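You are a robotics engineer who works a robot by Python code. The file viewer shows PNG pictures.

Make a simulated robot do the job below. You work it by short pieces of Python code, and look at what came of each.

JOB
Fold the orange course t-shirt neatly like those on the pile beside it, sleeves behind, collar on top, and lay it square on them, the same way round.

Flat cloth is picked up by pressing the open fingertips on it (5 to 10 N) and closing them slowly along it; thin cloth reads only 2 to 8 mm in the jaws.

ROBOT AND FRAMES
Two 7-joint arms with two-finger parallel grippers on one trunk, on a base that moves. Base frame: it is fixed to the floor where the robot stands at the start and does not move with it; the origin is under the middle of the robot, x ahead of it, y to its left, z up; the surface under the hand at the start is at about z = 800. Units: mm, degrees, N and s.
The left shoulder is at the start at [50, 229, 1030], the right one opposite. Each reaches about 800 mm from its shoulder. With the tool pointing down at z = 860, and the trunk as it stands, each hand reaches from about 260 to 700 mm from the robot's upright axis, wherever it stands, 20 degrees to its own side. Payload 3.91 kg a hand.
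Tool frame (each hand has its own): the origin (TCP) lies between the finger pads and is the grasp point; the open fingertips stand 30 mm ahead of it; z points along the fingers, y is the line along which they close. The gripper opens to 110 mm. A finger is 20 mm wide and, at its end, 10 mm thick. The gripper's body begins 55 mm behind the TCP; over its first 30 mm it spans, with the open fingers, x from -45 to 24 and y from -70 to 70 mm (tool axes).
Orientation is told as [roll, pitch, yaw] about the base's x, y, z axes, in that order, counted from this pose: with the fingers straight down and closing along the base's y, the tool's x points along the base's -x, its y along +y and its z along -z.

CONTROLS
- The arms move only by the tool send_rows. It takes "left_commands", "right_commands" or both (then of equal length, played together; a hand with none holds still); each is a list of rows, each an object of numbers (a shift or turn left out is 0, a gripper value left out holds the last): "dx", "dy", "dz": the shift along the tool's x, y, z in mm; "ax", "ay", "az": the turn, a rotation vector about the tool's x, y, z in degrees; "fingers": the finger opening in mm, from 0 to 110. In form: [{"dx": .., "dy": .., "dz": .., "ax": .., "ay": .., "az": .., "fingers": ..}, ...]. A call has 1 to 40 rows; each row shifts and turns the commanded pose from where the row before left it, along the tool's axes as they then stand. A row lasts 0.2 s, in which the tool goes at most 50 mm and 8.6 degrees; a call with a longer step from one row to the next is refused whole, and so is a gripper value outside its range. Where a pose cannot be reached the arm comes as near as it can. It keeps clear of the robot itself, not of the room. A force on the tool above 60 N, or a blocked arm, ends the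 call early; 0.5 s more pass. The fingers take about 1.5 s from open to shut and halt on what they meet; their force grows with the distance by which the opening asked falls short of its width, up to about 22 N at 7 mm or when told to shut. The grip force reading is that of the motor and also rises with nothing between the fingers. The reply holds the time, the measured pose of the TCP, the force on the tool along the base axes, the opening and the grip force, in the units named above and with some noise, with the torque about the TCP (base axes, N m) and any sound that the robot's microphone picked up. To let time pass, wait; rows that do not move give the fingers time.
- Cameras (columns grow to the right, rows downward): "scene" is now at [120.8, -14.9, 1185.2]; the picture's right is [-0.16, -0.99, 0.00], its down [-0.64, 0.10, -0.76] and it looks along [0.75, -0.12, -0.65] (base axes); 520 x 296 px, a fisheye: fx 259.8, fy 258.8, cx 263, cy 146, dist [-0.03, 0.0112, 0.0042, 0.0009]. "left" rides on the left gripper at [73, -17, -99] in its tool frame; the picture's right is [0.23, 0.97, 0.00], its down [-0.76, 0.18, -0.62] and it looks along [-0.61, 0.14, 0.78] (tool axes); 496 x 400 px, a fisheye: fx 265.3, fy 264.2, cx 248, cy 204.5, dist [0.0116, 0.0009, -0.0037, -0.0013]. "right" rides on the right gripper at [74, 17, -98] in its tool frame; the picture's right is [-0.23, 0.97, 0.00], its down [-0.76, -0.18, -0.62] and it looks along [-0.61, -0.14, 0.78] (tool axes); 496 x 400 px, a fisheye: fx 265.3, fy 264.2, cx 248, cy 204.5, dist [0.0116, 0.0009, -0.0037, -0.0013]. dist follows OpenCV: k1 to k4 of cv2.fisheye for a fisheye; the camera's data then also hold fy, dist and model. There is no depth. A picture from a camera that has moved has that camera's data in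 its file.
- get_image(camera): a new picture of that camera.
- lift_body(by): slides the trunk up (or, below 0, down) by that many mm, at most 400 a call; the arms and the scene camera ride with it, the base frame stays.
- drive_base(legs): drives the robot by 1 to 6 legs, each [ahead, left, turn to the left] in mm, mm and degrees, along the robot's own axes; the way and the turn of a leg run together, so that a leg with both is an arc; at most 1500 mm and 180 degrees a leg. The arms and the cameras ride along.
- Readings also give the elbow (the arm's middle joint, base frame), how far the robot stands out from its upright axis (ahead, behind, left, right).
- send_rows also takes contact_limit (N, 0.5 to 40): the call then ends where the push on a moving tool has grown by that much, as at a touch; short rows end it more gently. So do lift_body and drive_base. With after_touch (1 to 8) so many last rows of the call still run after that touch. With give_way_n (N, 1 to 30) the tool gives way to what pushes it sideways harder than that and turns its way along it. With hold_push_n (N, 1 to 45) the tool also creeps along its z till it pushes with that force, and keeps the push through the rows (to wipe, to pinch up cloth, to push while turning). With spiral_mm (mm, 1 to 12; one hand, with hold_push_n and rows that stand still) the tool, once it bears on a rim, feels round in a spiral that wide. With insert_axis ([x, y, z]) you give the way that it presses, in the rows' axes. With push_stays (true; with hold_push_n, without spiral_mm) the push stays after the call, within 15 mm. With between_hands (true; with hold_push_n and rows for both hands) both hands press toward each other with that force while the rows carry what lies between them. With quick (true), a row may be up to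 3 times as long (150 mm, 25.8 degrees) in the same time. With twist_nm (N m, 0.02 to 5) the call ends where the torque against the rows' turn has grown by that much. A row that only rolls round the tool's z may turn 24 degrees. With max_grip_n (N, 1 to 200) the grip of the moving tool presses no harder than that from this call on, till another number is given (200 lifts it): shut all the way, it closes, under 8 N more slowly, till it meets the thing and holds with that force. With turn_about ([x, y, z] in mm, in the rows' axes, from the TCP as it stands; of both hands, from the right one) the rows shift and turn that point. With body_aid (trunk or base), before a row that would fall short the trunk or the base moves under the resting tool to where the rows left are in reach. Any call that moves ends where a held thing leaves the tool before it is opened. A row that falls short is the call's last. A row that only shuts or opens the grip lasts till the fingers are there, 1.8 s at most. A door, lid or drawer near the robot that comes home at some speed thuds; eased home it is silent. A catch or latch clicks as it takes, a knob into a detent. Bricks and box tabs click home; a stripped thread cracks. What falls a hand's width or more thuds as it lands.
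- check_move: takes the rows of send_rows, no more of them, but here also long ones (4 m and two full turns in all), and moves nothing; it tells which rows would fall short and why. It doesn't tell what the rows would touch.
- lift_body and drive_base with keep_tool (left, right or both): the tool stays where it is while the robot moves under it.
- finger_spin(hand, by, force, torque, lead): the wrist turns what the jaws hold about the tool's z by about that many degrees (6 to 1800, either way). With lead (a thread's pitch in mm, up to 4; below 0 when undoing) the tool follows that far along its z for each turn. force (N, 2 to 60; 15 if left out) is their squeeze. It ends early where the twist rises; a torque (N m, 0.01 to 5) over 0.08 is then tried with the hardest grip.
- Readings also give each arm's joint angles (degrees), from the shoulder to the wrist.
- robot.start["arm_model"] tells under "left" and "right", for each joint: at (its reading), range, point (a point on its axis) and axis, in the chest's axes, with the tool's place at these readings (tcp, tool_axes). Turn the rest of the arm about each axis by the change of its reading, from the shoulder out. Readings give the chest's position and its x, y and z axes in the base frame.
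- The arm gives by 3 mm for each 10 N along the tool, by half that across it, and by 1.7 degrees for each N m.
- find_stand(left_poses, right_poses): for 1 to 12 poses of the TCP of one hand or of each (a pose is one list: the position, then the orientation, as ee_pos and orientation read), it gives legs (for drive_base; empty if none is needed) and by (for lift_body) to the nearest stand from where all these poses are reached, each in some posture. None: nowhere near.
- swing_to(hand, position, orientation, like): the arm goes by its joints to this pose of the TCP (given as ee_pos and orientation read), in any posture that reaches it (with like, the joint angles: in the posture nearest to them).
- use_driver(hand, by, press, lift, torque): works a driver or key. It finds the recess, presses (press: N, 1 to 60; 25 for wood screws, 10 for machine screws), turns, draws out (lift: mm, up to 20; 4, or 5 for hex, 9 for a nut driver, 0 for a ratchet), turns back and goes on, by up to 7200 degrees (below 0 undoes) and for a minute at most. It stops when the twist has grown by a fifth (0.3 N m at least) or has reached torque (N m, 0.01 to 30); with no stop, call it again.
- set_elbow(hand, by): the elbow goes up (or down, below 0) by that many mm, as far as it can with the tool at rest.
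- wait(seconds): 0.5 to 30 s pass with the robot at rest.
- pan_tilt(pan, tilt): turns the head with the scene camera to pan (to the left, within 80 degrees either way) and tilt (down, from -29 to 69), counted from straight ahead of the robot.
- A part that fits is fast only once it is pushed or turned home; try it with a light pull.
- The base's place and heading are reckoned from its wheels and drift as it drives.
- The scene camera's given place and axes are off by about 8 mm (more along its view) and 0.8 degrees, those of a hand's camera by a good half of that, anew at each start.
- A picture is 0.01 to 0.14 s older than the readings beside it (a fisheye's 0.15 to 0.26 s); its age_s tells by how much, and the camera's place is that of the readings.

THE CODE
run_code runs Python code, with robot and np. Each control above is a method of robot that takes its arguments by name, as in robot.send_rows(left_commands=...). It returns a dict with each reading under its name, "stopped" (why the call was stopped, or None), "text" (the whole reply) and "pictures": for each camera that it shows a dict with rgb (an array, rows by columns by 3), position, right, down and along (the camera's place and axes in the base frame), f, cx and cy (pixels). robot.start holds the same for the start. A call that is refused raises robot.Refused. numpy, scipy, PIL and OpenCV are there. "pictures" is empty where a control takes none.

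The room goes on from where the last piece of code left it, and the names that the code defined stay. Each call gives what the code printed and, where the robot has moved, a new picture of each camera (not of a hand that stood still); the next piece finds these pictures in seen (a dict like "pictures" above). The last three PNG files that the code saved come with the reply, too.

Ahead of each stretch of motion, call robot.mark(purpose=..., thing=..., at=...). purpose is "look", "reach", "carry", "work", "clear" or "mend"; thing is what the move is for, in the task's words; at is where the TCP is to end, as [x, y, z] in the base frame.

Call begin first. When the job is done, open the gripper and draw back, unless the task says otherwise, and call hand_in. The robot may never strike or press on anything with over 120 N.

Request:
begin()

```text
The code runs in /workdir/runs/start0.
t: 0.0
left_ee_pos: [408.8, 74.8, 1119.4]
left_orientation: [-0.3, 0.1, -0.1]
left_force: [0.0, 0.0, 0.0]
left_torque: [0.0, 0.0, 0.0]
left_grip_width: 110.0
left_grip_force: 0.0
left_joint angles: [118.4, 21.5, -76.3, 84.0, -63.5, 114.7, -108.4]
left_elbow: [308.0, 325.1, 1175.0]
right_ee_pos: [371.2, -185.4, 1106.6]
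right_orientation: [0.1, 0.4, 0.3]
right_force: [0.0, 0.0, 0.0]
right_torque: [0.0, 0.0, 0.0]
right_grip_width: 110.0
right_grip_force: 0.1
right_joint angles: [122.1, 42.8, -80.1, 100.5, -58.0, 115.0, -113.1]
right_elbow: [252.0, -425.1, 1161.0]
trunk travel left (down, up): [-250.0, 253.0]
robot x, y, heading: [-0.7, -0.3, -0.0]
stands out: [460.0, 300.0, 390.0, 490.0]
chest position: [0.0, 0.1, 1029.9]
chest axes: [[1.0, 0.0, 0.0], [0.0, 1.0, 0.0], [0.0, 0.0, 1.0]]
head pan, tilt: [-9.3, 40.4]
at 0 s; pictures: scene, right, left
```

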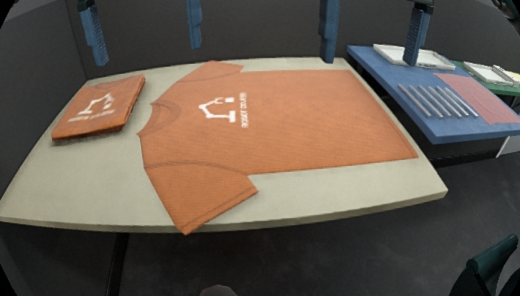

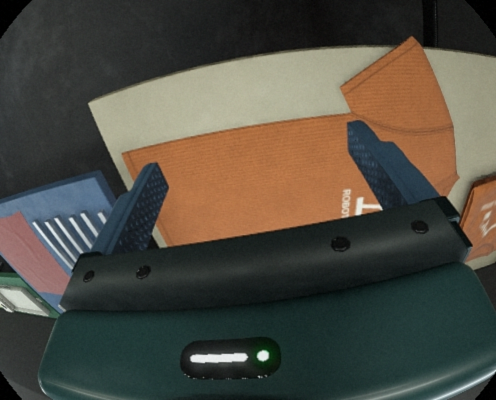

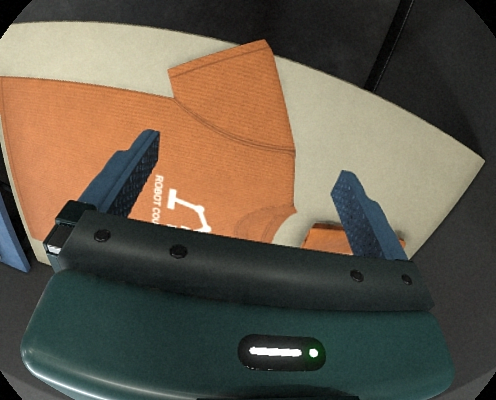

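```python
import cv2, numpy as np
from PIL import Image
print(robot.start.keys())
for k,v in robot.start['pictures'].items():
    print(k,{a:(b if a!='rgb' else b.shape) for a,b in v.items()})
print(robot.start['arm_model'])
for k,v in robot.start['pictures'].items():
    Image.fromarray(v['rgb']).resize((v['rgb'].shape[1]*3,v['rgb'].shape[0]*3),Image.BICUBIC).save(f's_{k}.png')
```

```text
dict_keys(['stopped', 'text', 't', 'left_ee_pos', 'left_orientation', 'left_force', 'left_torque', 'left_grip_width', 'left_grip_force', 'left_joint angles', 'left_elbow', 'right_ee_pos', 'right_orientation', 'right_force', 'right_torque', 'right_grip_width', 'right_grip_force', 'right_joint angles', 'right_elbow', 'trunk travel left (down, up)', 'robot x, y, heading', 'stands out', 'chest position', 'chest axes', 'head pan, tilt', 'pictures', 'arm_model'])
scene {'position': array([ 120.8,  -14.9, 1185.2]), 'right': array([-0.1613, -0.9869,  0.    ]), 'down': array([-0.6394,  0.1045, -0.7617]), 'along': array([ 0.7517, -0.1229, -0.6479]), 'f': 259.8, 'cx': 263.0, 'cy': 146.0, 'fy': 258.8, 'dist': array([-0.03  ,  0.0112,  0.0042,  0.0009]), 'model': 'fisheye', 'age_s': 0.213, 'rgb': (296, 520, 3)}
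right {'position': array([ 297.9, -168.5, 1205.7]), 'right': array([ 2.233e-01,  9.748e-01, -7.000e-04]), 'down': array([ 0.7664, -0.1752,  0.618 ]), 'along': array([ 0.6023, -0.1386, -0.7862]), 'f': 265.3, 'cx': 248.0, 'cy': 204.5, 'fy': 264.2, 'dist': array([ 0.0116,  0.0009, -0.0037, -0.0013]), 'model': 'fisheye', 'age_s': 0.226, 'rgb': (400, 496, 3)}
left {'position': array([ 335.9,   58.7, 1219.4]), 'right': array([-0.2248,  0.9744, -0.0051]), 'down': array([0.7633, 0.1794, 0.6207]), 'along': array([ 0.6057,  0.1357, -0.784 ]), 'f': 265.3, 'cx': 248.0, 'cy': 204.5, 'fy': 264.2, 'dist': array([ 0.0116,  0.0009, -0.0037, -0.0013]), 'model': 'fisheye', 'age_s': 0.227, 'rgb': (400, 496, 3)}
{'left': {'at': [118.44, 21.54, -76.34, 83.96, -63.49, 114.7, -108.39], 'range': [[-66.0, 170.0], [-23.0, 147.0], [-147.0, 147.0], [2.0, 144.0], [-164.0, 164.0], [-115.0, 115.0], [-172.0, 172.0]], 'point': [[50.0, 164.6, 0.0], [50.0, 229.0, 0.0], [126.1, 263.2, 41.2], [307.6, 324.8, 144.9], [350.9, 251.4, 193.4], [409.3, 75.9, 279.5], [409.1, 75.6, 224.5]], 'axis': [[0.0, -1.0, 0.0], [-0.4762, 0.0, 0.8793], [-0.8179, -0.3672, -0.443], [0.539, -0.2197, -0.8131], [-0.2862, 0.8602, -0.4221], [0.9495, 0.3139, -0.0043], [0.0026, 0.0057, 1.0]], 'slides': [False, False, False, False, False, False, False], 'tcp': [408.8, 74.8, 89.5], 'tool_axes': [[-1.0, 0.0017, 0.0026], [0.0017, 1.0, -0.0057], [-0.0026, -0.0057, -1.0]]}, 'right': {'at': [122.07, 42.84, -80.14, 100.53, -58.04, 115.02, -113.14], 'range': [[-66.0, 170.0], [-23.0, 147.0], [-147.0, 147.0], [2.0, 144.0], [-164.0, 164.0], [-115.0, 115.0], [-172.0, 172.0]], 'point': [[50.0, -164.6, 0.0], [50.0, -229.0, 0.0], [107.8, -292.2, 36.2], [252.2, -425.3, 130.7], [300.2, -355.9, 180.6], [372.7, -185.7, 266.5], [372.3, -185.6, 211.5]], 'axis':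 [[0.0, -1.0, 0.0], [0.5309, 0.0, -0.8474], [0.6214, -0.6799, 0.3893], [-0.6217, -0.1255, 0.7731], [0.3553, 0.8345, 0.4212], [-0.9213, 0.3887, 0.0069], [-0.0071, 0.0009, -1.0]], 'slides': [False, False, False, False, False, False, False], 'tcp': [371.4, -185.5, 76.5], 'tool_axes': [[-1.0, -0.0046, 0.0071], [-0.0046, 1.0, 0.001], [-0.0071, 0.0009, -1.0]]}}
at 0 s; pictures: s_scene.png, s_right.png, s_left.png
```

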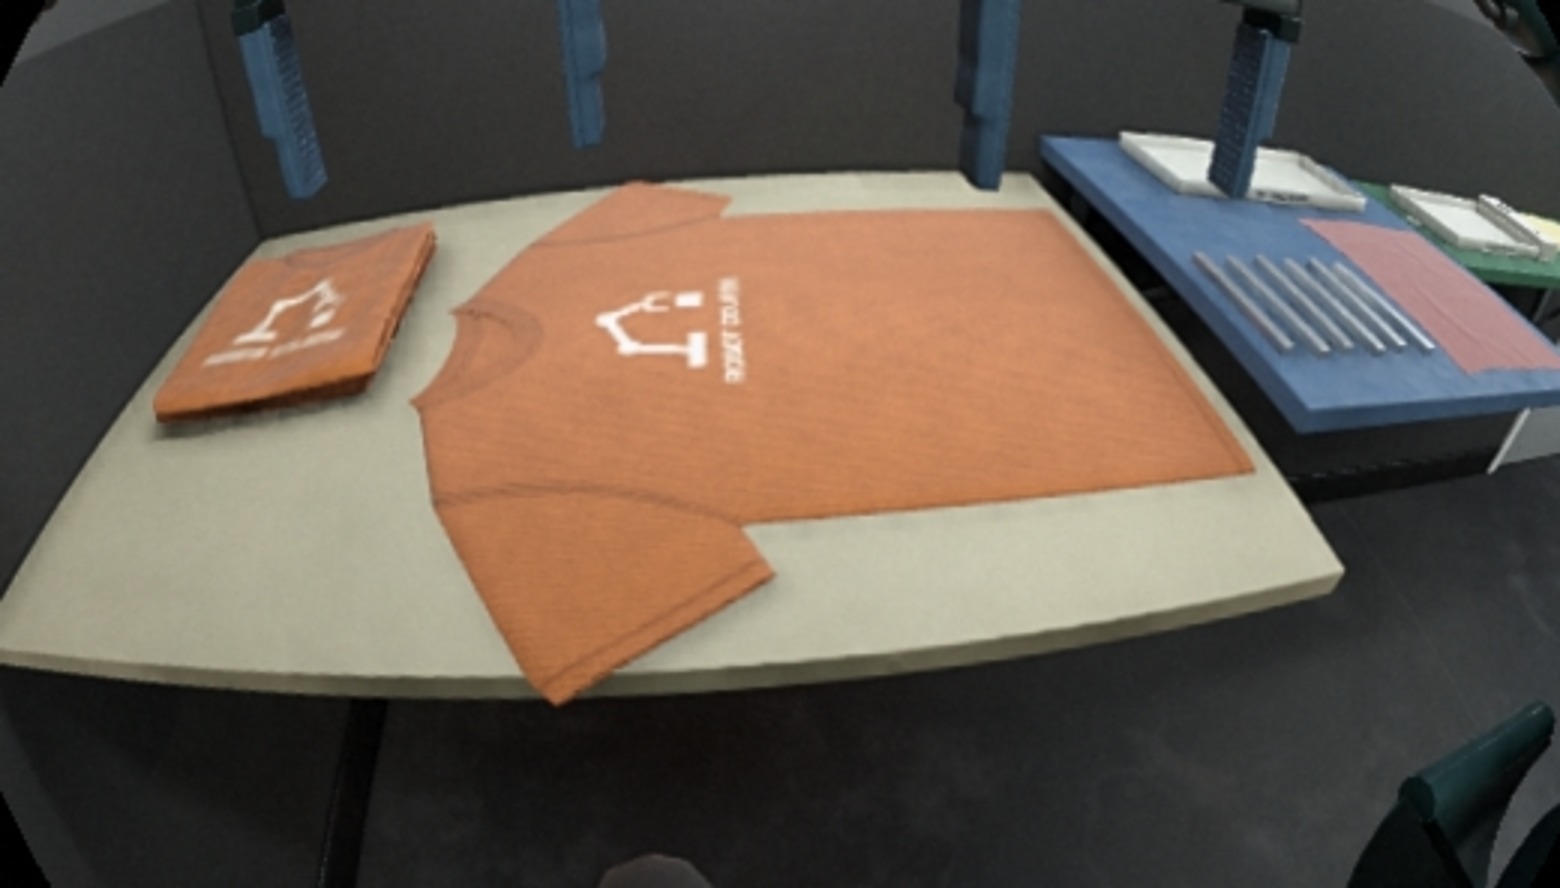

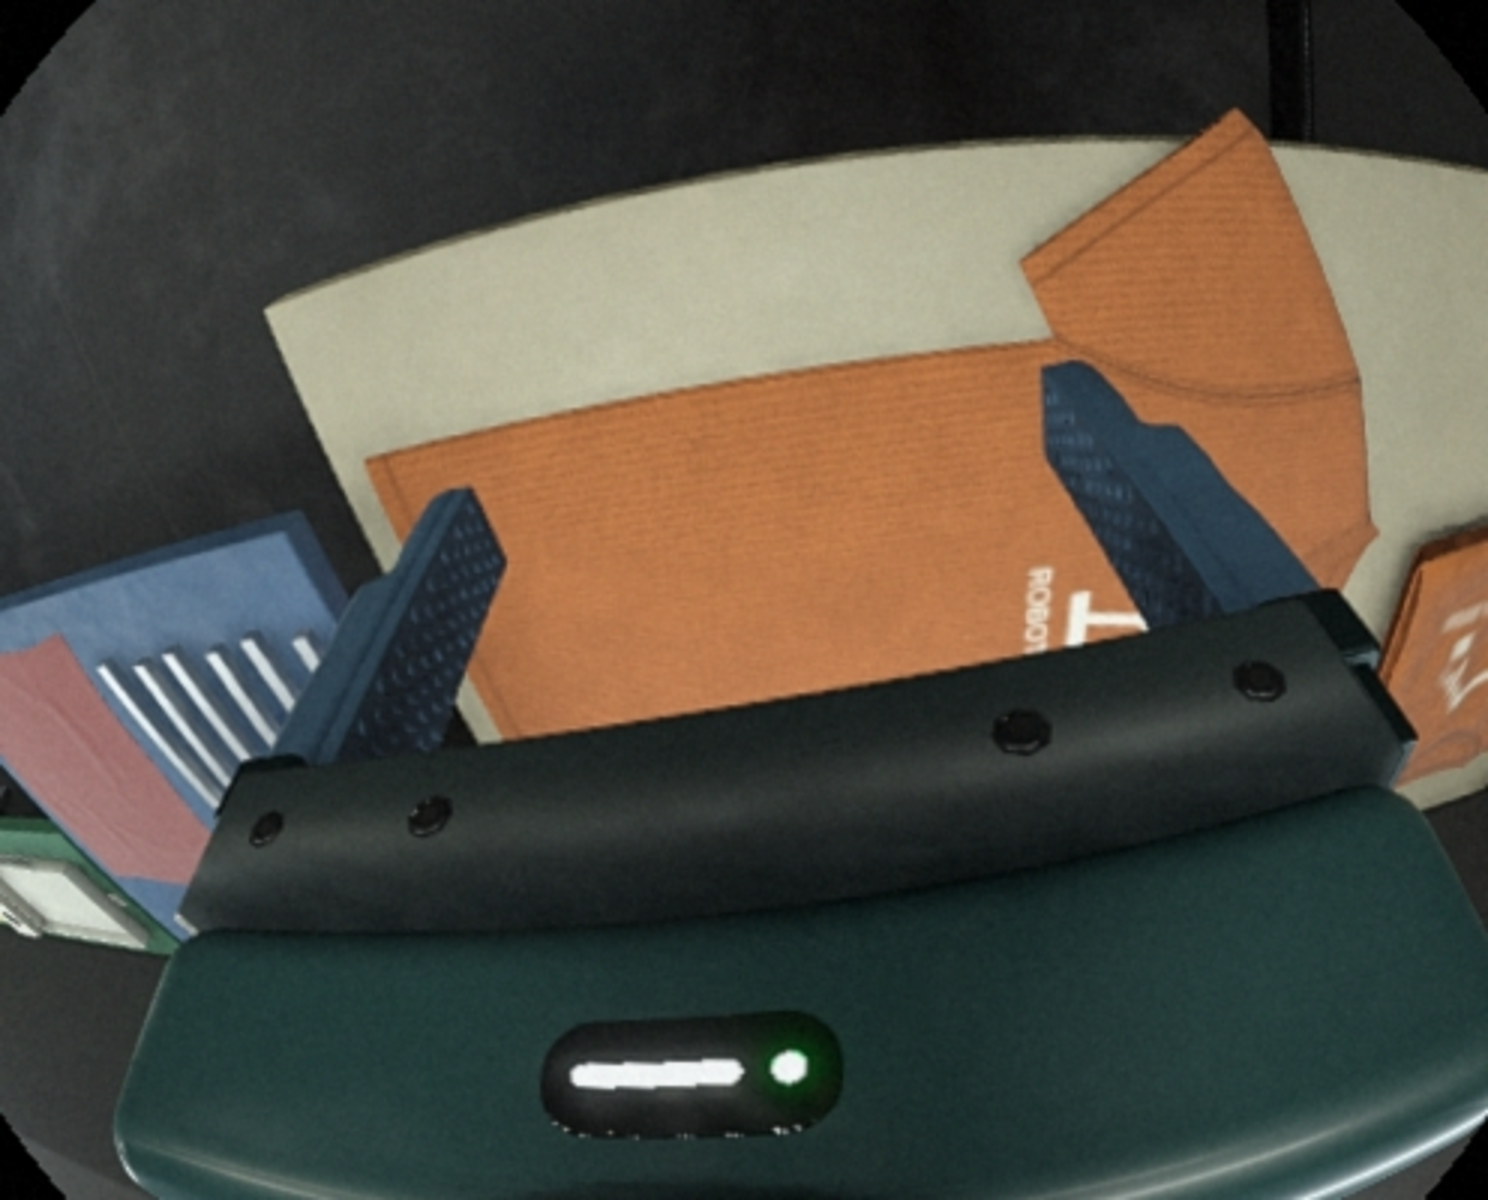

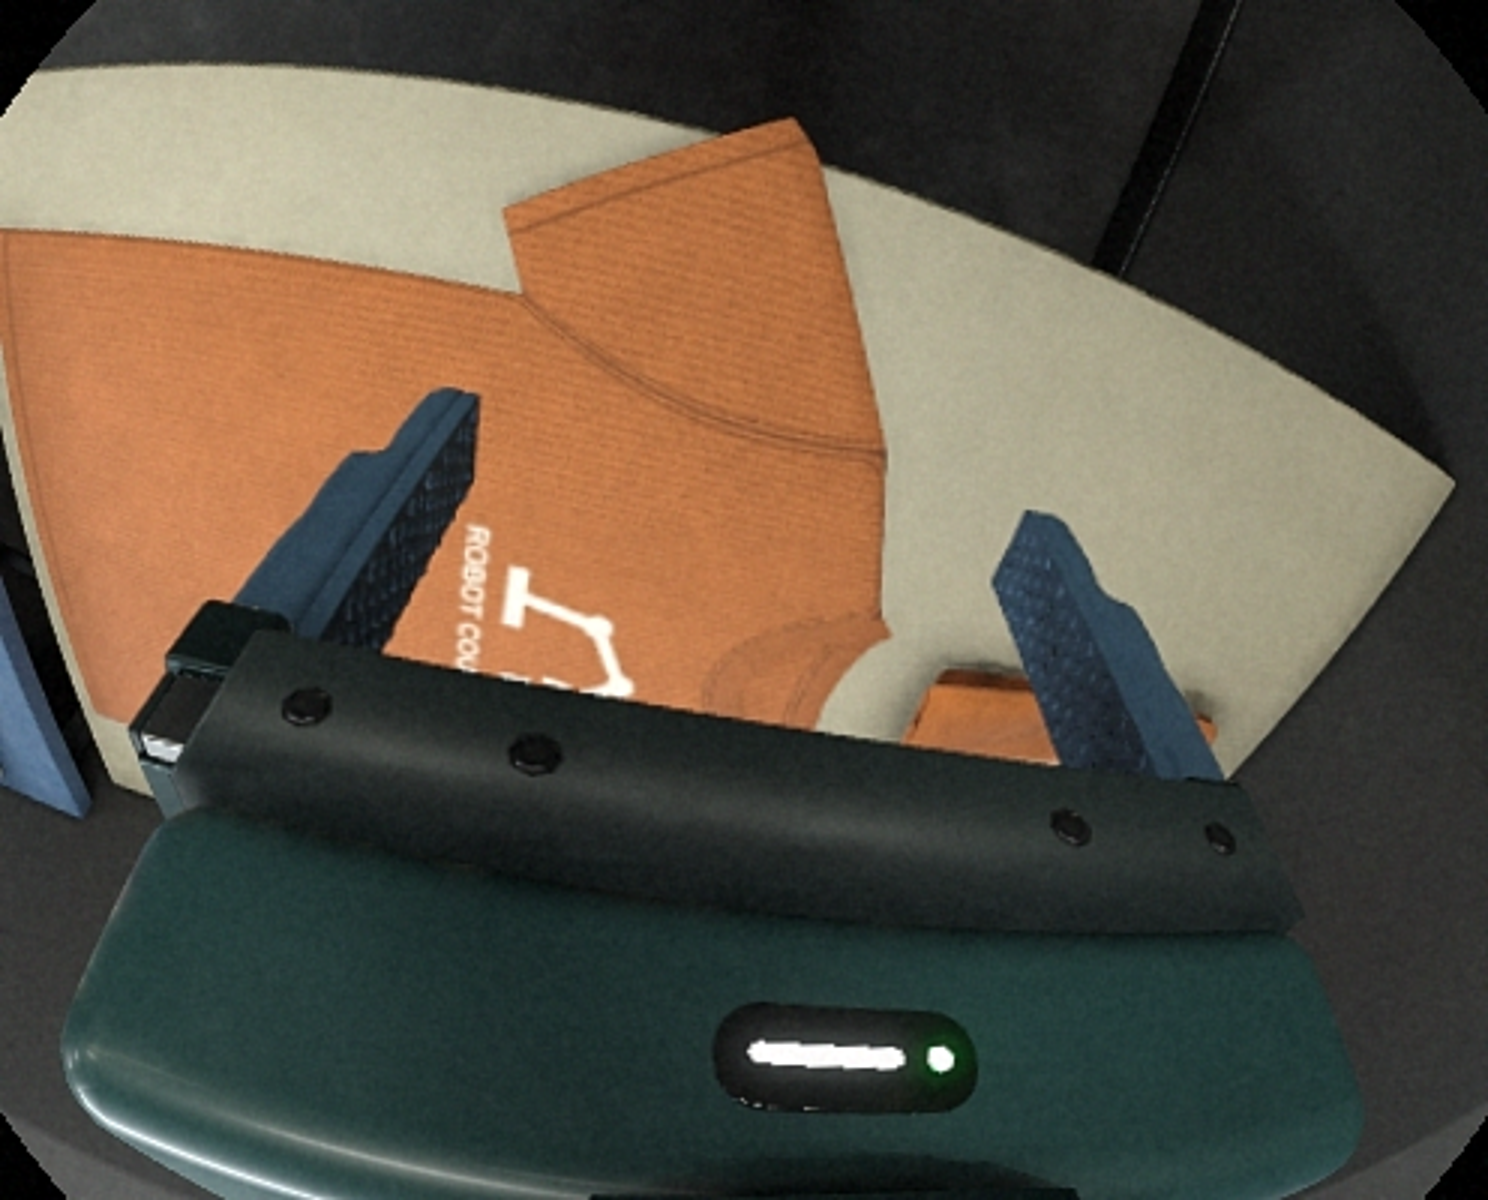

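```python
def proj(c,P):
    P=np.asarray(P,float); d=P-c['position']
    x=d@c['right']; y=d@c['down']; z=d@c['along']
    r=np.hypot(x,y); th=np.arctan2(r,z); k=c['dist']
    td=th*(1+k[0]*th**2+k[1]*th**4+k[2]*th**6+k[3]*th**8)
    s=td/np.maximum(r,1e-9)
    return np.stack([c['cx']+c['f']*x*s, c['cy']+c['fy']*y*s],-1)
def ray(c,u,v):
    a=(u-c['cx'])/c['f']; b=(v-c['cy'])/c['fy']; td=np.hypot(a,b); th=td; k=c['dist']
    for _ in range(30):
        th=th-(th*(1+k[0]*th**2+k[1]*th**4+k[2]*th**6+k[3]*th**8)-td)/(1+3*k[0]*th**2+5*k[1]*th**4+7*k[2]*th**6+9*k[3]*th**8)
    s=np.sin(th)/max(td,1e-9)
    d=a*s*c['right']+b*s*c['down']+np.cos(th)*c['along']
    return d/np.linalg.norm(d)
def hit(c,u,v,z=800):
    d=ray(c,u,v); t=(z-c['position'][2])/d[2]; return c['position']+t*d
def tri(obs):
    A=np.zeros((3,3));b=np.zeros(3)
    for c,u,v in obs:
        d=ray(c,u,v);M=np.eye(3)-np.outer(d,d);A+=M;b+=M@c['position']
    p=np.linalg.solve(A,b)
    return p,[np.round(proj(c,p)-[u,v],1) for c,u,v in obs]
def ortho(c,z=800,xr=(150,1150),yr=(-650,750),s=1.0,name=None,grid=100,marks=()):
    xs=np.arange(xr[1],xr[0],-1/s); ys=np.arange(yr[1],yr[0],-1/s)
    X,Y=np.meshgrid(xs,ys,indexing='ij')
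    uv=proj(c,np.stack([X,Y,np.full_like(X,z)],-1)).astype(np.float32)
    im=cv2.remap(c['rgb'],uv[...,0],uv[...,1],cv2.INTER_CUBIC)
    im=np.ascontiguousarray(im)
    if grid:
        ov=im.copy()
        for x in range(int(np.ceil(xr[0]/grid))*grid,int(xr[1])+1,grid):
            r=int((xr[1]-x)*s); cv2.line(ov,(0,r),(im.shape[1],r),(0,255,255),1); cv2.putText(im,str(x),(2,r-2),0,0.45,(255,255,0),1);cv2.putText(ov,str(x),(2,r-2),0,0.45,(255,255,0),1)
        for y in range(int(np.ceil(yr[0]/grid))*grid,int(yr[1])+1,grid):
            q=int((yr[1]-y)*s); cv2.line(ov,(q,0),(q,im.shape[0]),(0,255,255),1); cv2.putText(im,str(y),(q+2,12),0,0.45,(255,255,0),1);cv2.putText(ov,str(y),(q+2,12),0,0.45,(255,255,0),1)
        im=cv2.addWeighted(im,0.7,ov,0.3,0)
    for m in marks:
        cv2.circle(im,(int((yr[1]-m[1])*s),int((xr[1]-m[0])*s)),4,(0,0,255),1)
    if name: Image.fromarray(im).save(name)
    return im
def big(c,name,k=3,box=None):
    im=c['rgb']
    if box: im=im[box[1]:box[3],box[0]:box[2]]
    Image.fromarray(im).resize((im.shape[1]*k,im.shape[0]*k),Image.BICUBIC).save(name)
S=robot.start['pictures']
for k in S: ortho(S[k],name=f'o_{k}.png')
sc,rc,lc=S['scene'],S['right'],S['left']
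f=lambda a:(a+0.5)/3-0.5
print('armpit',tri([(sc,f(742),f(524)),(rc,f(1056),f(339)),(lc,f(524),f(294))]))
print('slv low',tri([(sc,f(775),f(574)),(rc,f(1020),f(263)),(lc,f(502),f(209))]))
print('slv tip',tri([(sc,f(557),f(707)),(rc,f(1237),f(106)),(lc,f(794),f(117))]))
print('shoulder',tri([(sc,f(434),f(503)),(rc,f(1361),f(379)),(lc,f(886),f(455))]))
print('collar',tri([(sc,f(411),f(402)),(rc,f(1379),f(533)),(lc,f(892),f(636))]))
print('hem',tri([(sc,f(1255),f(470)),(rc,f(365),f(460))]))
print('tab',tri([(sc,f(1343),f(570)),(rc,f(265),f(312))]))
```

```text
armpit (array([459.25865686, -35.75905445, 820.8092086 ]), [array([-1.8,  2.4]), array([1.6, 4.9]), array([-2.8, -3.2])])
slv low (array([415.48216402, -51.93678177, 820.2812858 ]), [array([-1.1,  2.3]), array([1.9, 5.1]), array([-2.2, -3.3])])
slv tip (array([341.81454896,  80.37116244, 815.05179173]), [array([-1. ,  1.7]), array([1.3, 5.7]), array([-0.9, -4.8])])
shoulder (array([504.57387881, 173.92604283, 826.35820101]), [array([-0.5,  1.5]), array([1.4, 4.8]), array([-0.6, -4. ])])
collar (array([625.14080288, 218.05346474, 829.6939585 ]), [array([-0.6,  1.2]), array([1.2, 4. ]), array([-0.8, -3.3])])
hem (array([ 422.79650149, -407.19733282,  848.23851467]), [array([-0.3, -0.1]), array([-0.5, -0.1])])
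tab (array([ 327.43551172, -436.15012844,  834.19731188]), [array([-0.7, -0. ]), array([-1. , -0.2])])
at 0 s; pictures: o_scene.png, o_right.png, o_left.png
```

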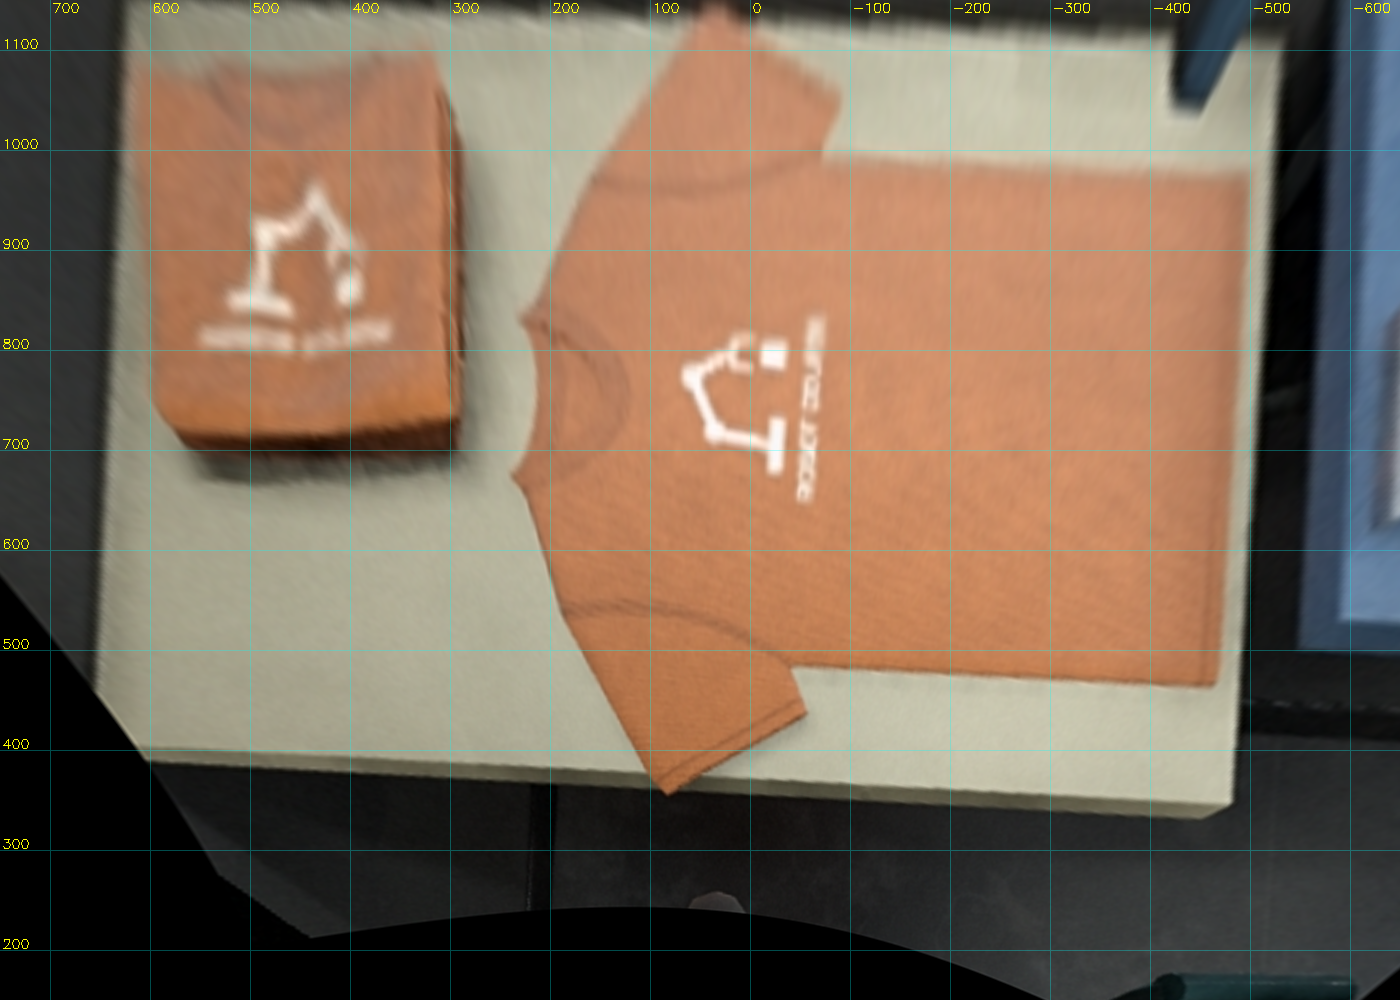

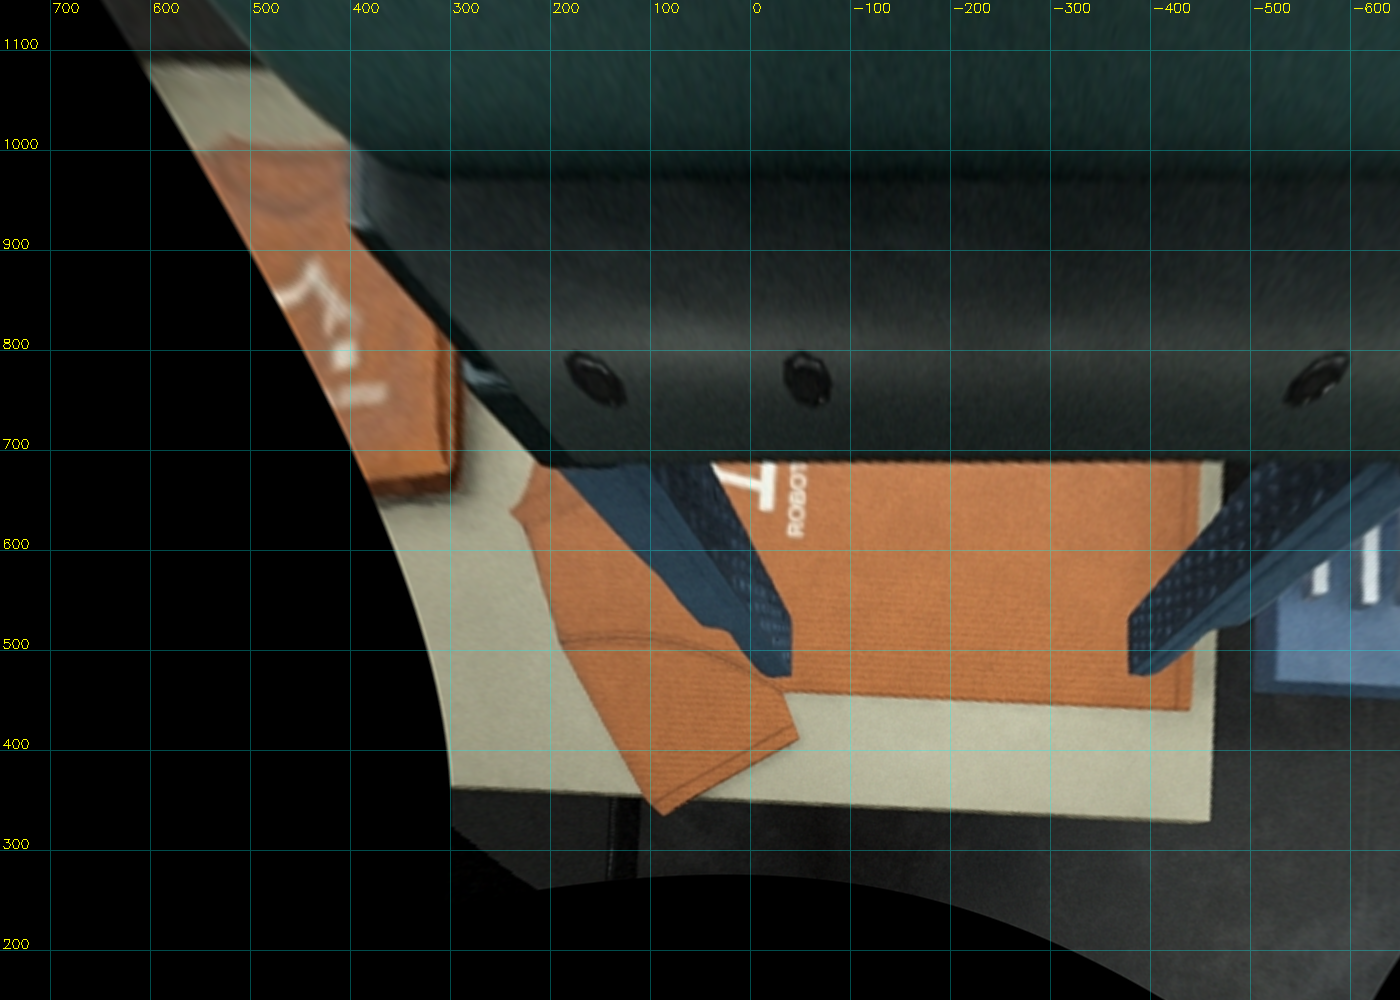

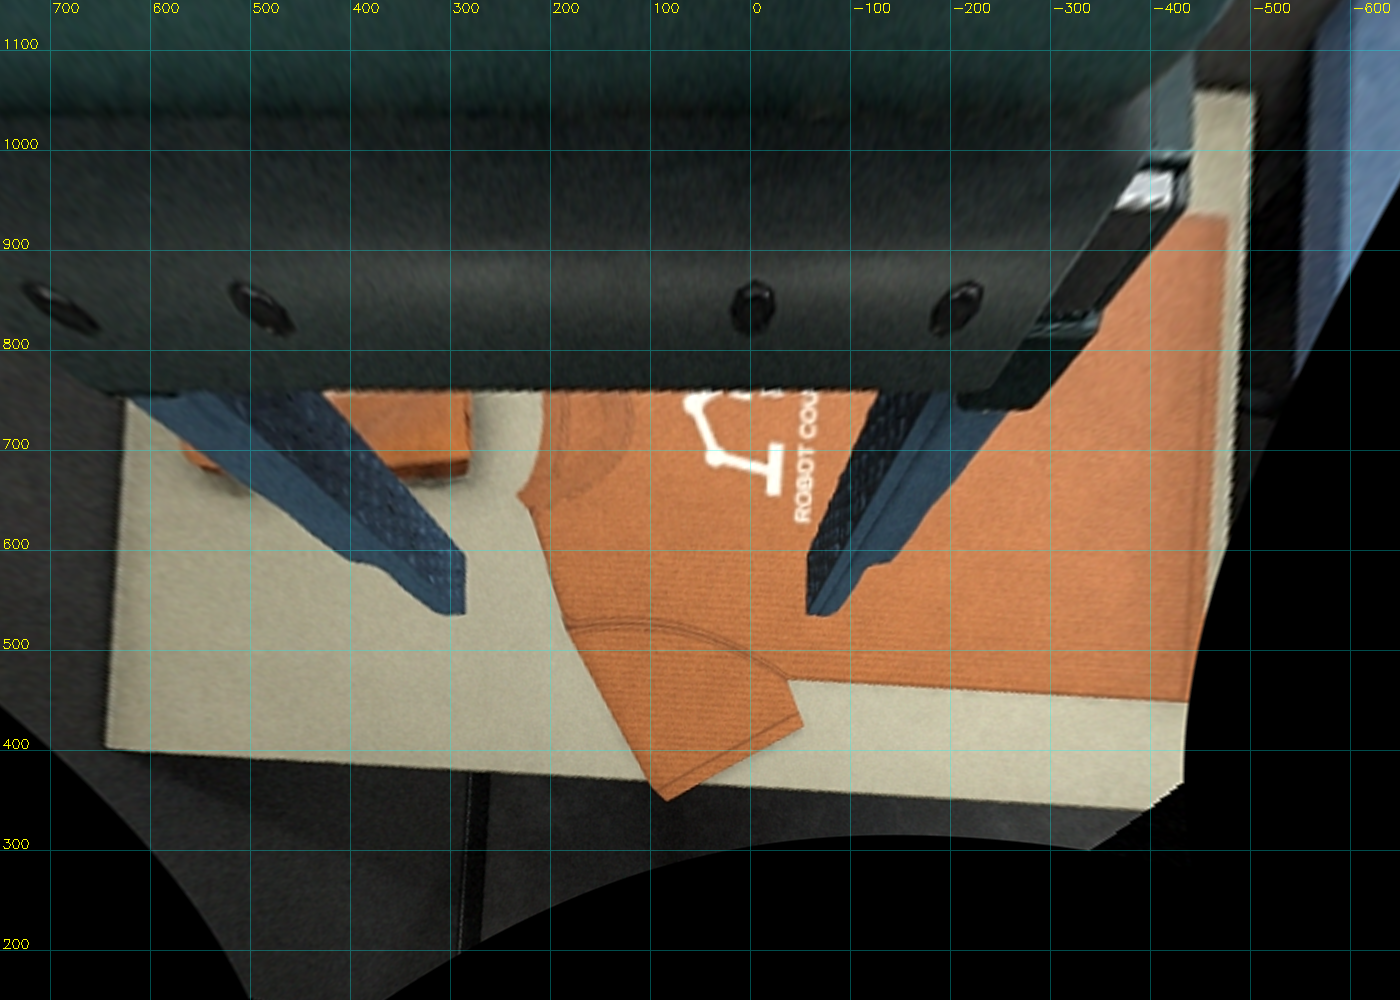

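```python
def grab(cam,n=6):
    ps=[robot.get_image(camera=cam)['pictures'][cam] for _ in range(n)]
    c=dict(ps[-1]); c['rgb']=np.mean([p['rgb'].astype(float) for p in ps],0).round().astype(np.uint8)
    c['position']=np.mean([p['position'] for p in ps],0)
    for k in ('right','down','along'):
        v=np.mean([p[k] for p in ps],0); c[k]=v/np.linalg.norm(v)
    return c
A0={k:grab(k) for k in ('scene','left','right')}
robot.mark(purpose='look',thing='the pile of folded t-shirts',at=[408.8,74.8,1119.4])
r=robot.pan_tilt(pan=28,tilt=45)
print(r['text'])
A1=grab('scene')
big(A1,'a.png',3)
ortho(A1,z=835,xr=(600,1100),yr=(200,700),s=2,name='b.png',grid=50)
```

```text
t: 1.4
left_ee_pos: [408.8, 74.8, 1119.4]
left_orientation: [-0.3, 0.2, -0.1]
left_force: [0.1, 0.0, 0.1]
left_torque: [0.0, 0.01, 0.0]
left_grip_width: 110.0
left_grip_force: 0.0
left_joint angles: [118.4, 21.5, -76.3, 84.0, -63.5, 114.7, -108.4]
left_elbow: [308.0, 325.1, 1175.0]
right_ee_pos: [371.2, -185.4, 1106.6]
right_orientation: [0.1, 0.4, 0.3]
right_force: [0.1, -0.1, 0.0]
right_torque: [0.01, 0.01, 0.0]
right_grip_width: 110.0
right_grip_force: 0.1
right_joint angles: [122.1, 42.8, -80.1, 100.5, -58.0, 115.0, -113.1]
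right_elbow: [252.0, -425.1, 1161.0]
trunk travel left (down, up): [-250.0, 253.0]
robot x, y, heading: [-0.7, -0.3, -0.0]
stands out: [460.0, 300.0, 390.0, 490.0]
chest position: [0.0, 0.1, 1029.9]
chest axes: [[1.0, 0.0, 0.0], [0.0, 1.0, 0.0], [0.0, 0.0, 1.0]]
head pan, tilt: [27.9, 44.9]
at 1 s; pictures: scene, a.png, b.png
```

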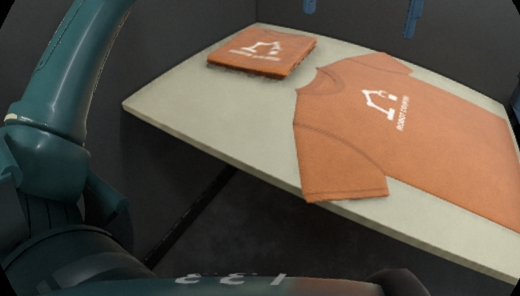

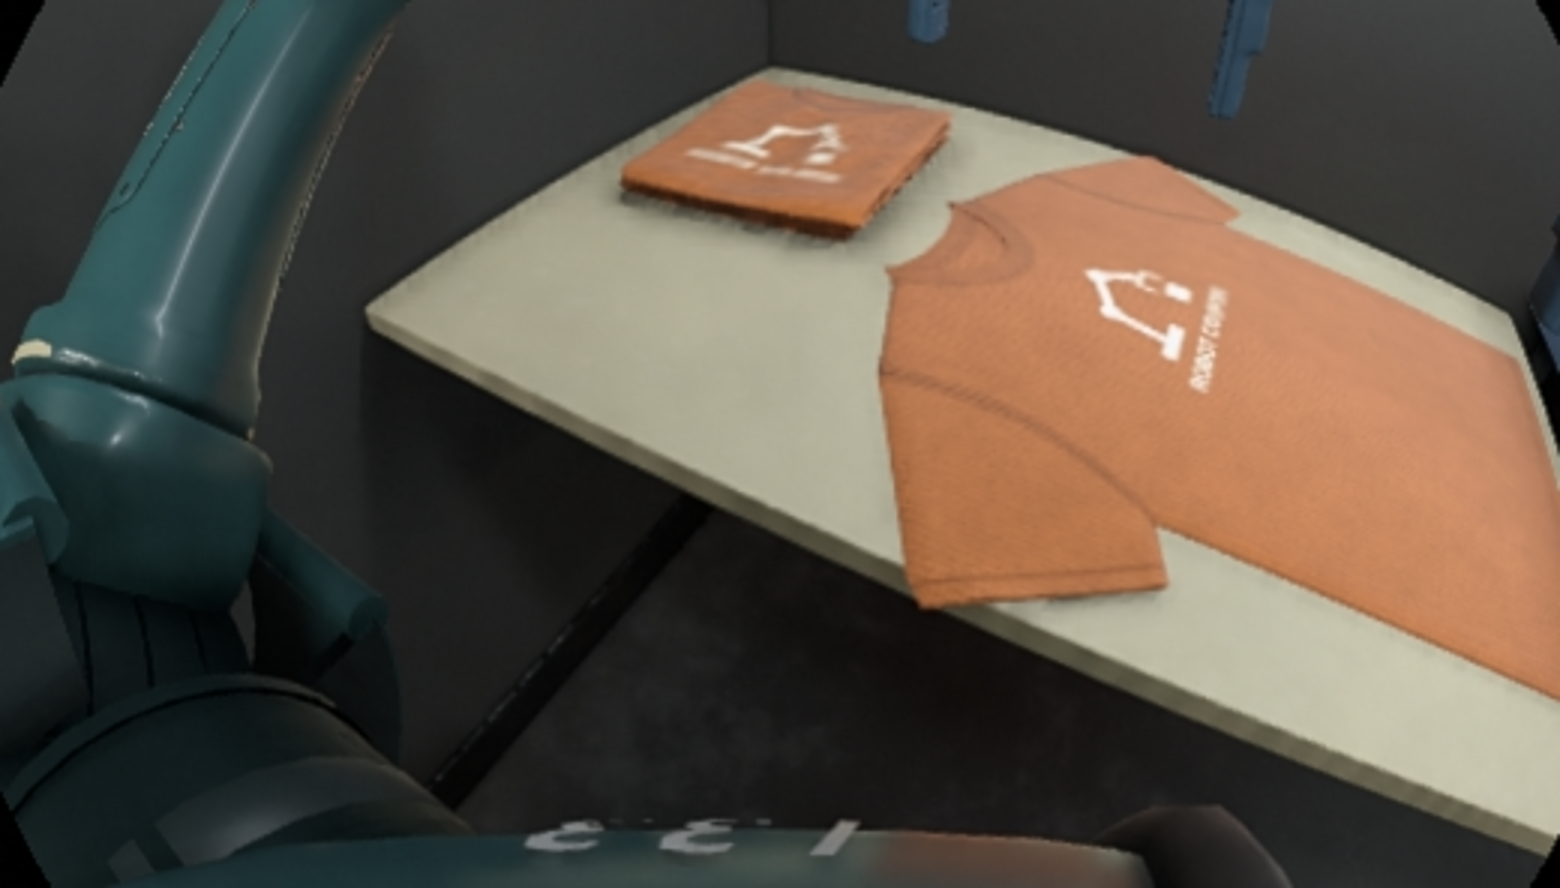

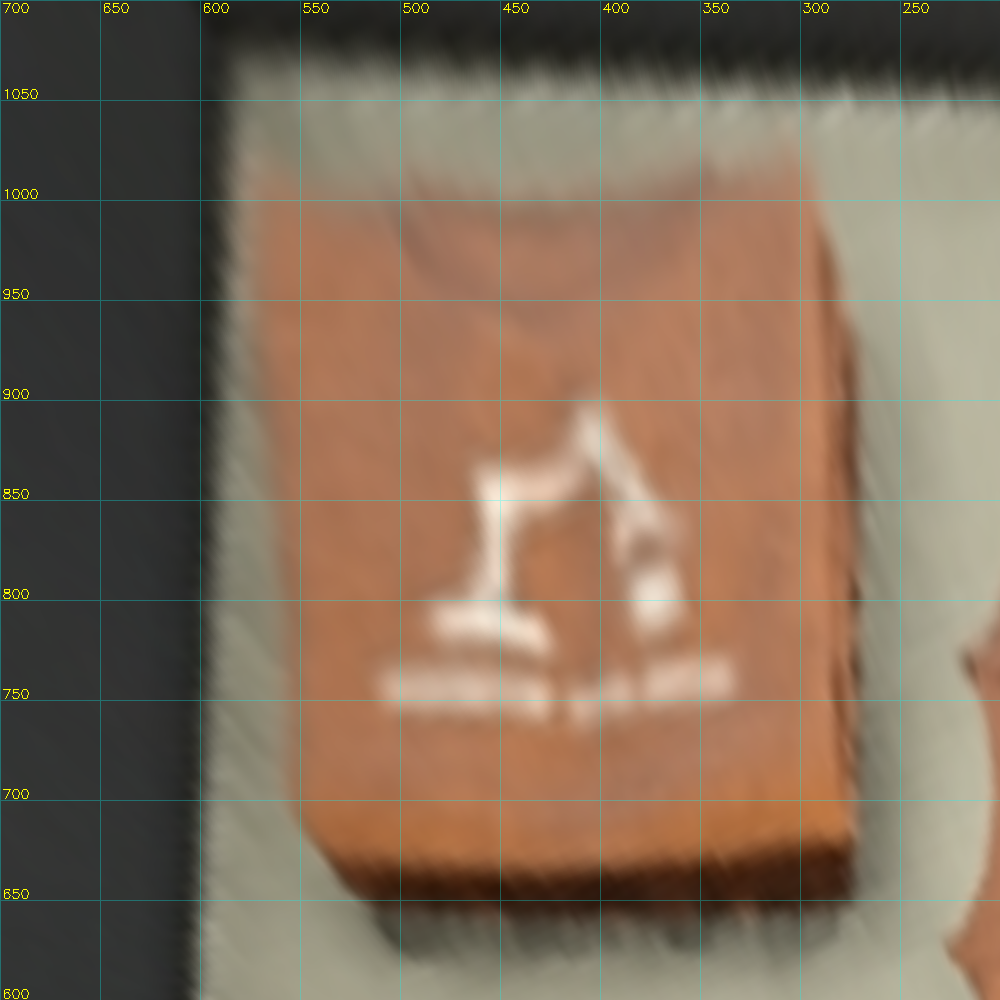

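```python
from scipy.spatial.transform import Rotation as Rot
from scipy.optimize import least_squares
R0=np.diag([-1.,1,-1])
def Rof(o): return Rot.from_euler('xyz',o,degrees=True).as_matrix()@R0
def oof(R): return Rot.from_matrix(R@R0.T).as_euler('xyz',degrees=True)
print(Rof(r['right_orientation']).T)
def draw(c,pts,name,k=4,box=None):
    im=c['rgb']; x0=y0=0
    if box: im=im[box[1]:box[3],box[0]:box[2]]; x0,y0=box[:2]
    im=cv2.resize(im,None,fx=k,fy=k,interpolation=cv2.INTER_CUBIC)
    for p in pts:
        u,v=proj(c,p); cv2.circle(im,(int((u-x0+.5)*k),int((v-y0+.5)*k)),2,(255,0,0),-1)
    Image.fromarray(im).save(name)
pts=[]
for h in ('left','right'):
    R=Rof(r[h+'_orientation']);p=np.array(r[h+'_ee_pos'])
    for x in (-10,10):
        for y in (-65,-55,55,65):
            pts.append(p+R@[x,y,30])
draw(A0['scene'],pts,'a.png',k=4,box=(60,0,460,100))
draw(A0['left'],pts[:8],'b.png',k=4,box=(100,100,400,250))
draw(A0['right'],pts[8:],'c.png',k=4,box=(100,100,400,250))
```

```text
[[-0.99996192 -0.00523584  0.00698126]
 [-0.00522377  0.99998483  0.00174529]
 [-0.00699029  0.00170875 -0.99997411]]
at 1 s; pictures: a.png, b.png, c.png
```

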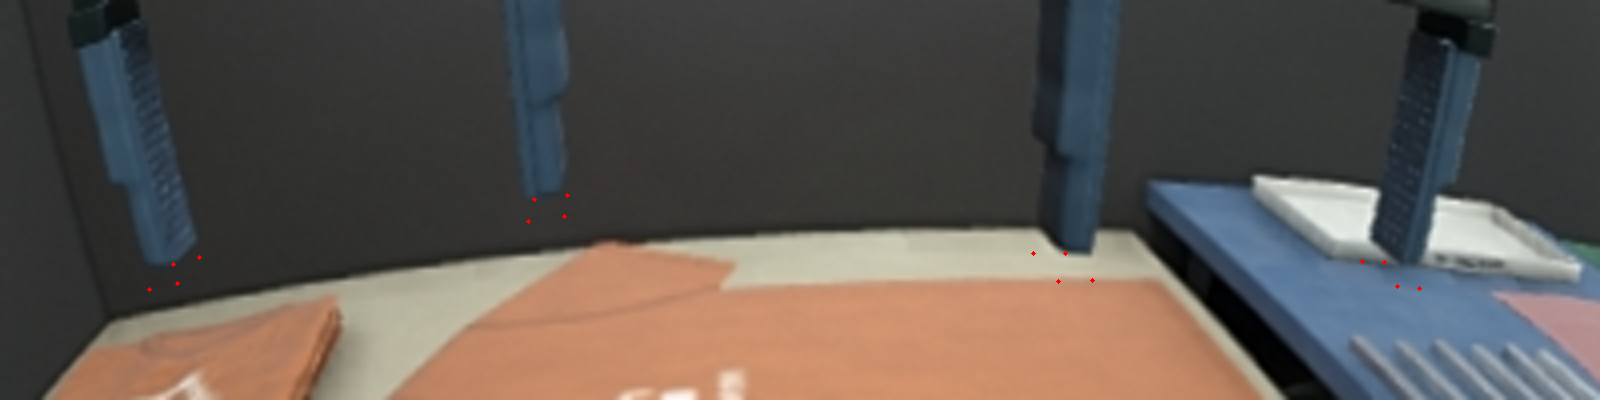

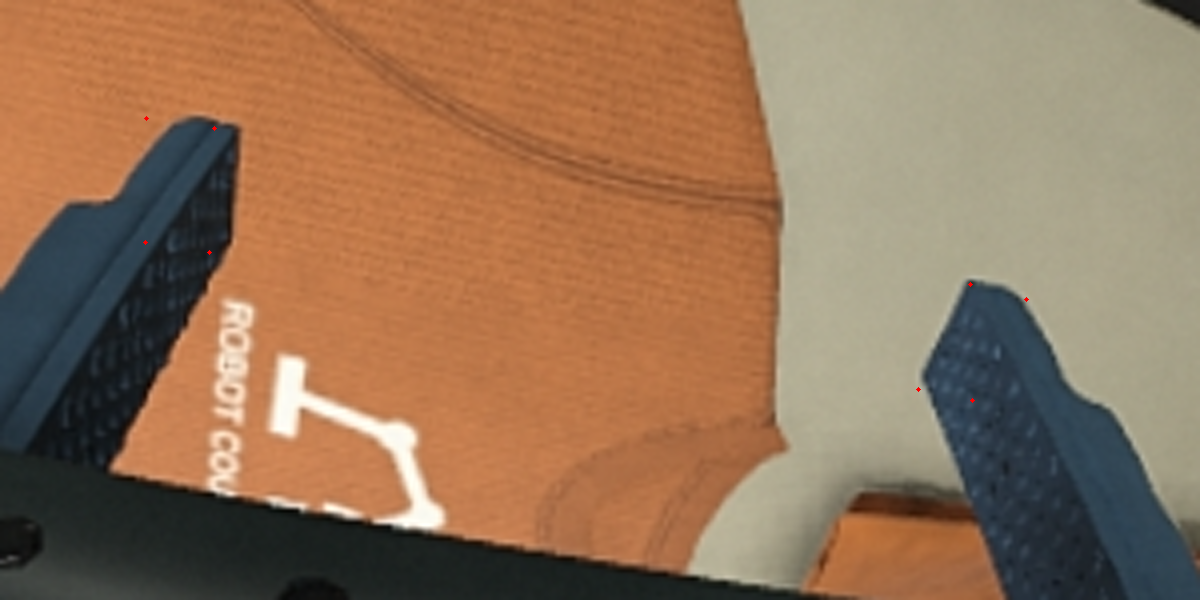

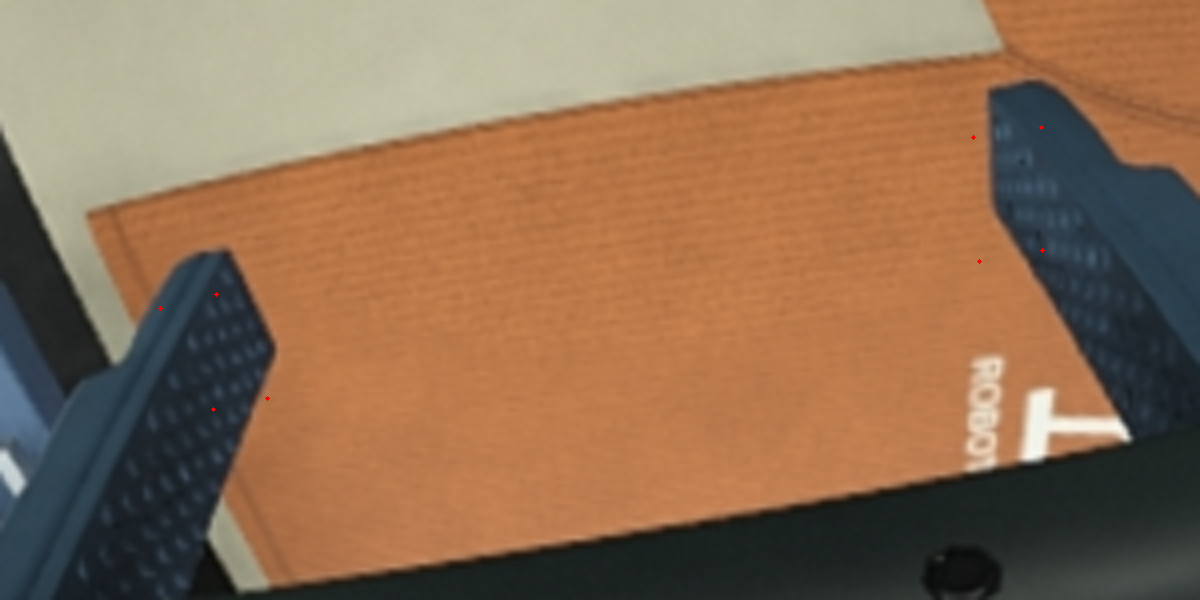

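```python
def corr(c,p):
    c=dict(c); B=np.stack([c['right'],c['down'],c['along']],1)
    c['position']=c['position']+B@p[:3]
    B=B@Rot.from_rotvec(np.radians(p[3:6])).as_matrix()
    c['right'],c['down'],c['along']=B.T
    return c
g3=lambda u,v:np.array([(u+.5)/3-.5,(v+.5)/3-.5])
g4=lambda u,v,o:np.array([(u+.5)/4-.5+o[0],(v+.5)/4-.5+o[1]])
obs={ 'arm':{'s0':(742,524),'s1':(1157,526),'l':(524,294),'r':(1056,339)},
 'slv':{'s0':(775,574),'s1':(1168,586),'l':(502,209),'r':(1020,263)},
 'sho':{'s0':(434,503),'s1':(880,372),'l':(886,455),'r':(1361,379)},
 'col':{'s0':(411,402),'s1':(887,268),'l':(892,636),'r':(1379,533)},
 'colF':{'s0':(455,311),'s1':(949,203)},
 'hem':{'s0':(1255,470),'r':(365,460)},
 'hemF':{'s0':(1050,210),'s1':(1517,358),'l':(97,715)},
 'armF':{'s0':(722,216),'s1':(1226,222)},
 'slvF':{'s0':(731,198),'s1':(1239,213)},
 'tNR':{'s0':(1343,570),'r':(265,312)},
 'tFR':{'s0':(1029,173),'s1':(1508,313),'l':(113,783)},
 'tFL':{'s0':(262,241),'s1':(772,66)},
 'tNL':{'s1':(368,308),'l':(1455,483)}}
cams={'s0':(A0['scene'],0),'s1':(A1,0),'l':(A0['left'],1),'r':(A0['right'],2)}
fing=[('s0','left',(10,55),g4(170,264,(60,0))),('s0','left',(-10,55),g4(196,245,(60,0))),('s0','left',(10,-55),g4(527,198,(60,0))),
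('s0','right',(10,55),g4(1093,253,(60,0))),('s0','right',(10,-55),g4(1399,261,(60,0))),('s0','right',(-10,-55),g4(1371,238,(60,0))),
('l','left',(10,-55),g4(239,128,(100,100))),('l','left',(-10,-55),g4(232,242,(100,100))),('l','left',(10,55),g4(969,280,(100,100))),('l','left',(-10,55),g4(923,376,(100,100))),
('r','right',(10,-55),g4(228,249,(100,100))),('r','right',(-10,-55),g4(276,350,(100,100))),('r','right',(10,55),g4(990,91,(100,100))),('r','right',(-10,55),g4(995,210,(100,100)))]
names=list(obs); st0=r
def res(x,zfix=None):
    cp=x[:18].reshape(3,6); off=x[18:24].reshape(2,3); zt=x[24]; P=x[25:].reshape(-1,2)
    cc={}
    for k,(c,i) in cams.items():
        cc[k]=corr(c,cp[i])
        if i: cc[k]['position']=cc[k]['position']+off[i-1]
    out=[]
    for n,p in zip(names,P):
        z=zt+(0 if n[0]=='t' else 3)
        for k,uv in obs[n].items(): out+=list((proj(cc[k],[p[0],p[1],z])-g3(*uv))/0.6)
    for k,h,(a,b),uv in fing:
        p=np.array(st0[h+'_ee_pos'])+Rof(st0[h+'_orientation'])@[a*0.95,b,29.5]+off[0 if h=='left' else 1]
        out+=list((proj(cc[k],p)-uv)/0.8)
    out+=list(cp[0]/[5,5,8,.6,.6,.6])+list(cp[1]/[3,3,4,.4,.4,.4])+list(cp[2]/[3,3,4,.4,.4,.4])+list(off.ravel()/2.5)+[(zt-800)/10 if zfix is None else (zt-zfix)/1.5]
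    D=dict(zip(names,P))
    out+=list((D['tNR']+D['tFL']-D['tFR']-D['tNL'])/1.)+[(np.linalg.norm(D['tNR']-D['tFL'])-np.linalg.norm(D['tFR']-D['tNL']))/1.]
    return np.array(out)
x0=np.r_[np.zeros(24),800,np.concatenate([hit(cams[list(obs[n])[0]][0],*g3(*list(obs[n].values())[0]))[:2] for n in names])]
sol=least_squares(res,x0); x=sol.x
np.set_printoptions(precision=2,suppress=True,linewidth=160)
print(sol.cost,x[:18].reshape(3,6),x[18:24],x[24]); 
D=dict(zip(names,x[25:].reshape(-1,2)))
for n in names: print(n,D[n])
CP={'scene':x[:6],'left':x[6:12],'right':x[12:18]}
print(np.sqrt(np.diag(np.linalg.inv(sol.jac.T@sol.jac)))[:27])
c1=corr(A1,CP['scene'])
print('skirting',hit(c1,*g3(700,512),0),hit(c1,*g3(452,805),0))
ortho(corr(A0['scene'],CP['scene']),z=x[24]+3,name='a.png')
ortho(c1,z=x[24]+3,name='b.png')
```

```text
20.610746022592807 [[ 0.96  4.29 -1.45 -0.64 -0.41  0.18]
 [-2.74  2.05 -4.79  0.03  0.27 -0.1 ]
 [-1.65  5.44  1.15 -0.66 -0.22  0.27]] [-2.76  2.15  0.3  -0.94 -0.51  0.17] 799.6090908296601
arm [468.   -35.85]
slv [422.   -52.71]
sho [519.61 187.39]
col [652.26 237.27]
colF [802.93 226.73]
hem [ 447.76 -445.47]
hemF [ 934.73 -474.6 ]
armF [960.93 -65.11]
slvF [1007.04  -81.49]
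tNR [ 337.5  -466.33]
tFR [1063.08 -505.11]
tFL [1123.09  616.1 ]
tNL [397.68 654.87]
[1.52 1.67 1.46 0.13 0.16 0.11 0.55 0.71 0.67 0.23 0.16 0.14 0.61 0.79 0.63 0.28 0.19 0.14 1.74 1.4  1.74 1.66 1.51 1.73 2.93 2.76 1.46]
skirting [859.92 650.08   0.  ] [129.18 681.71   0.  ]
at 1 s; pictures: a.png, b.png
```

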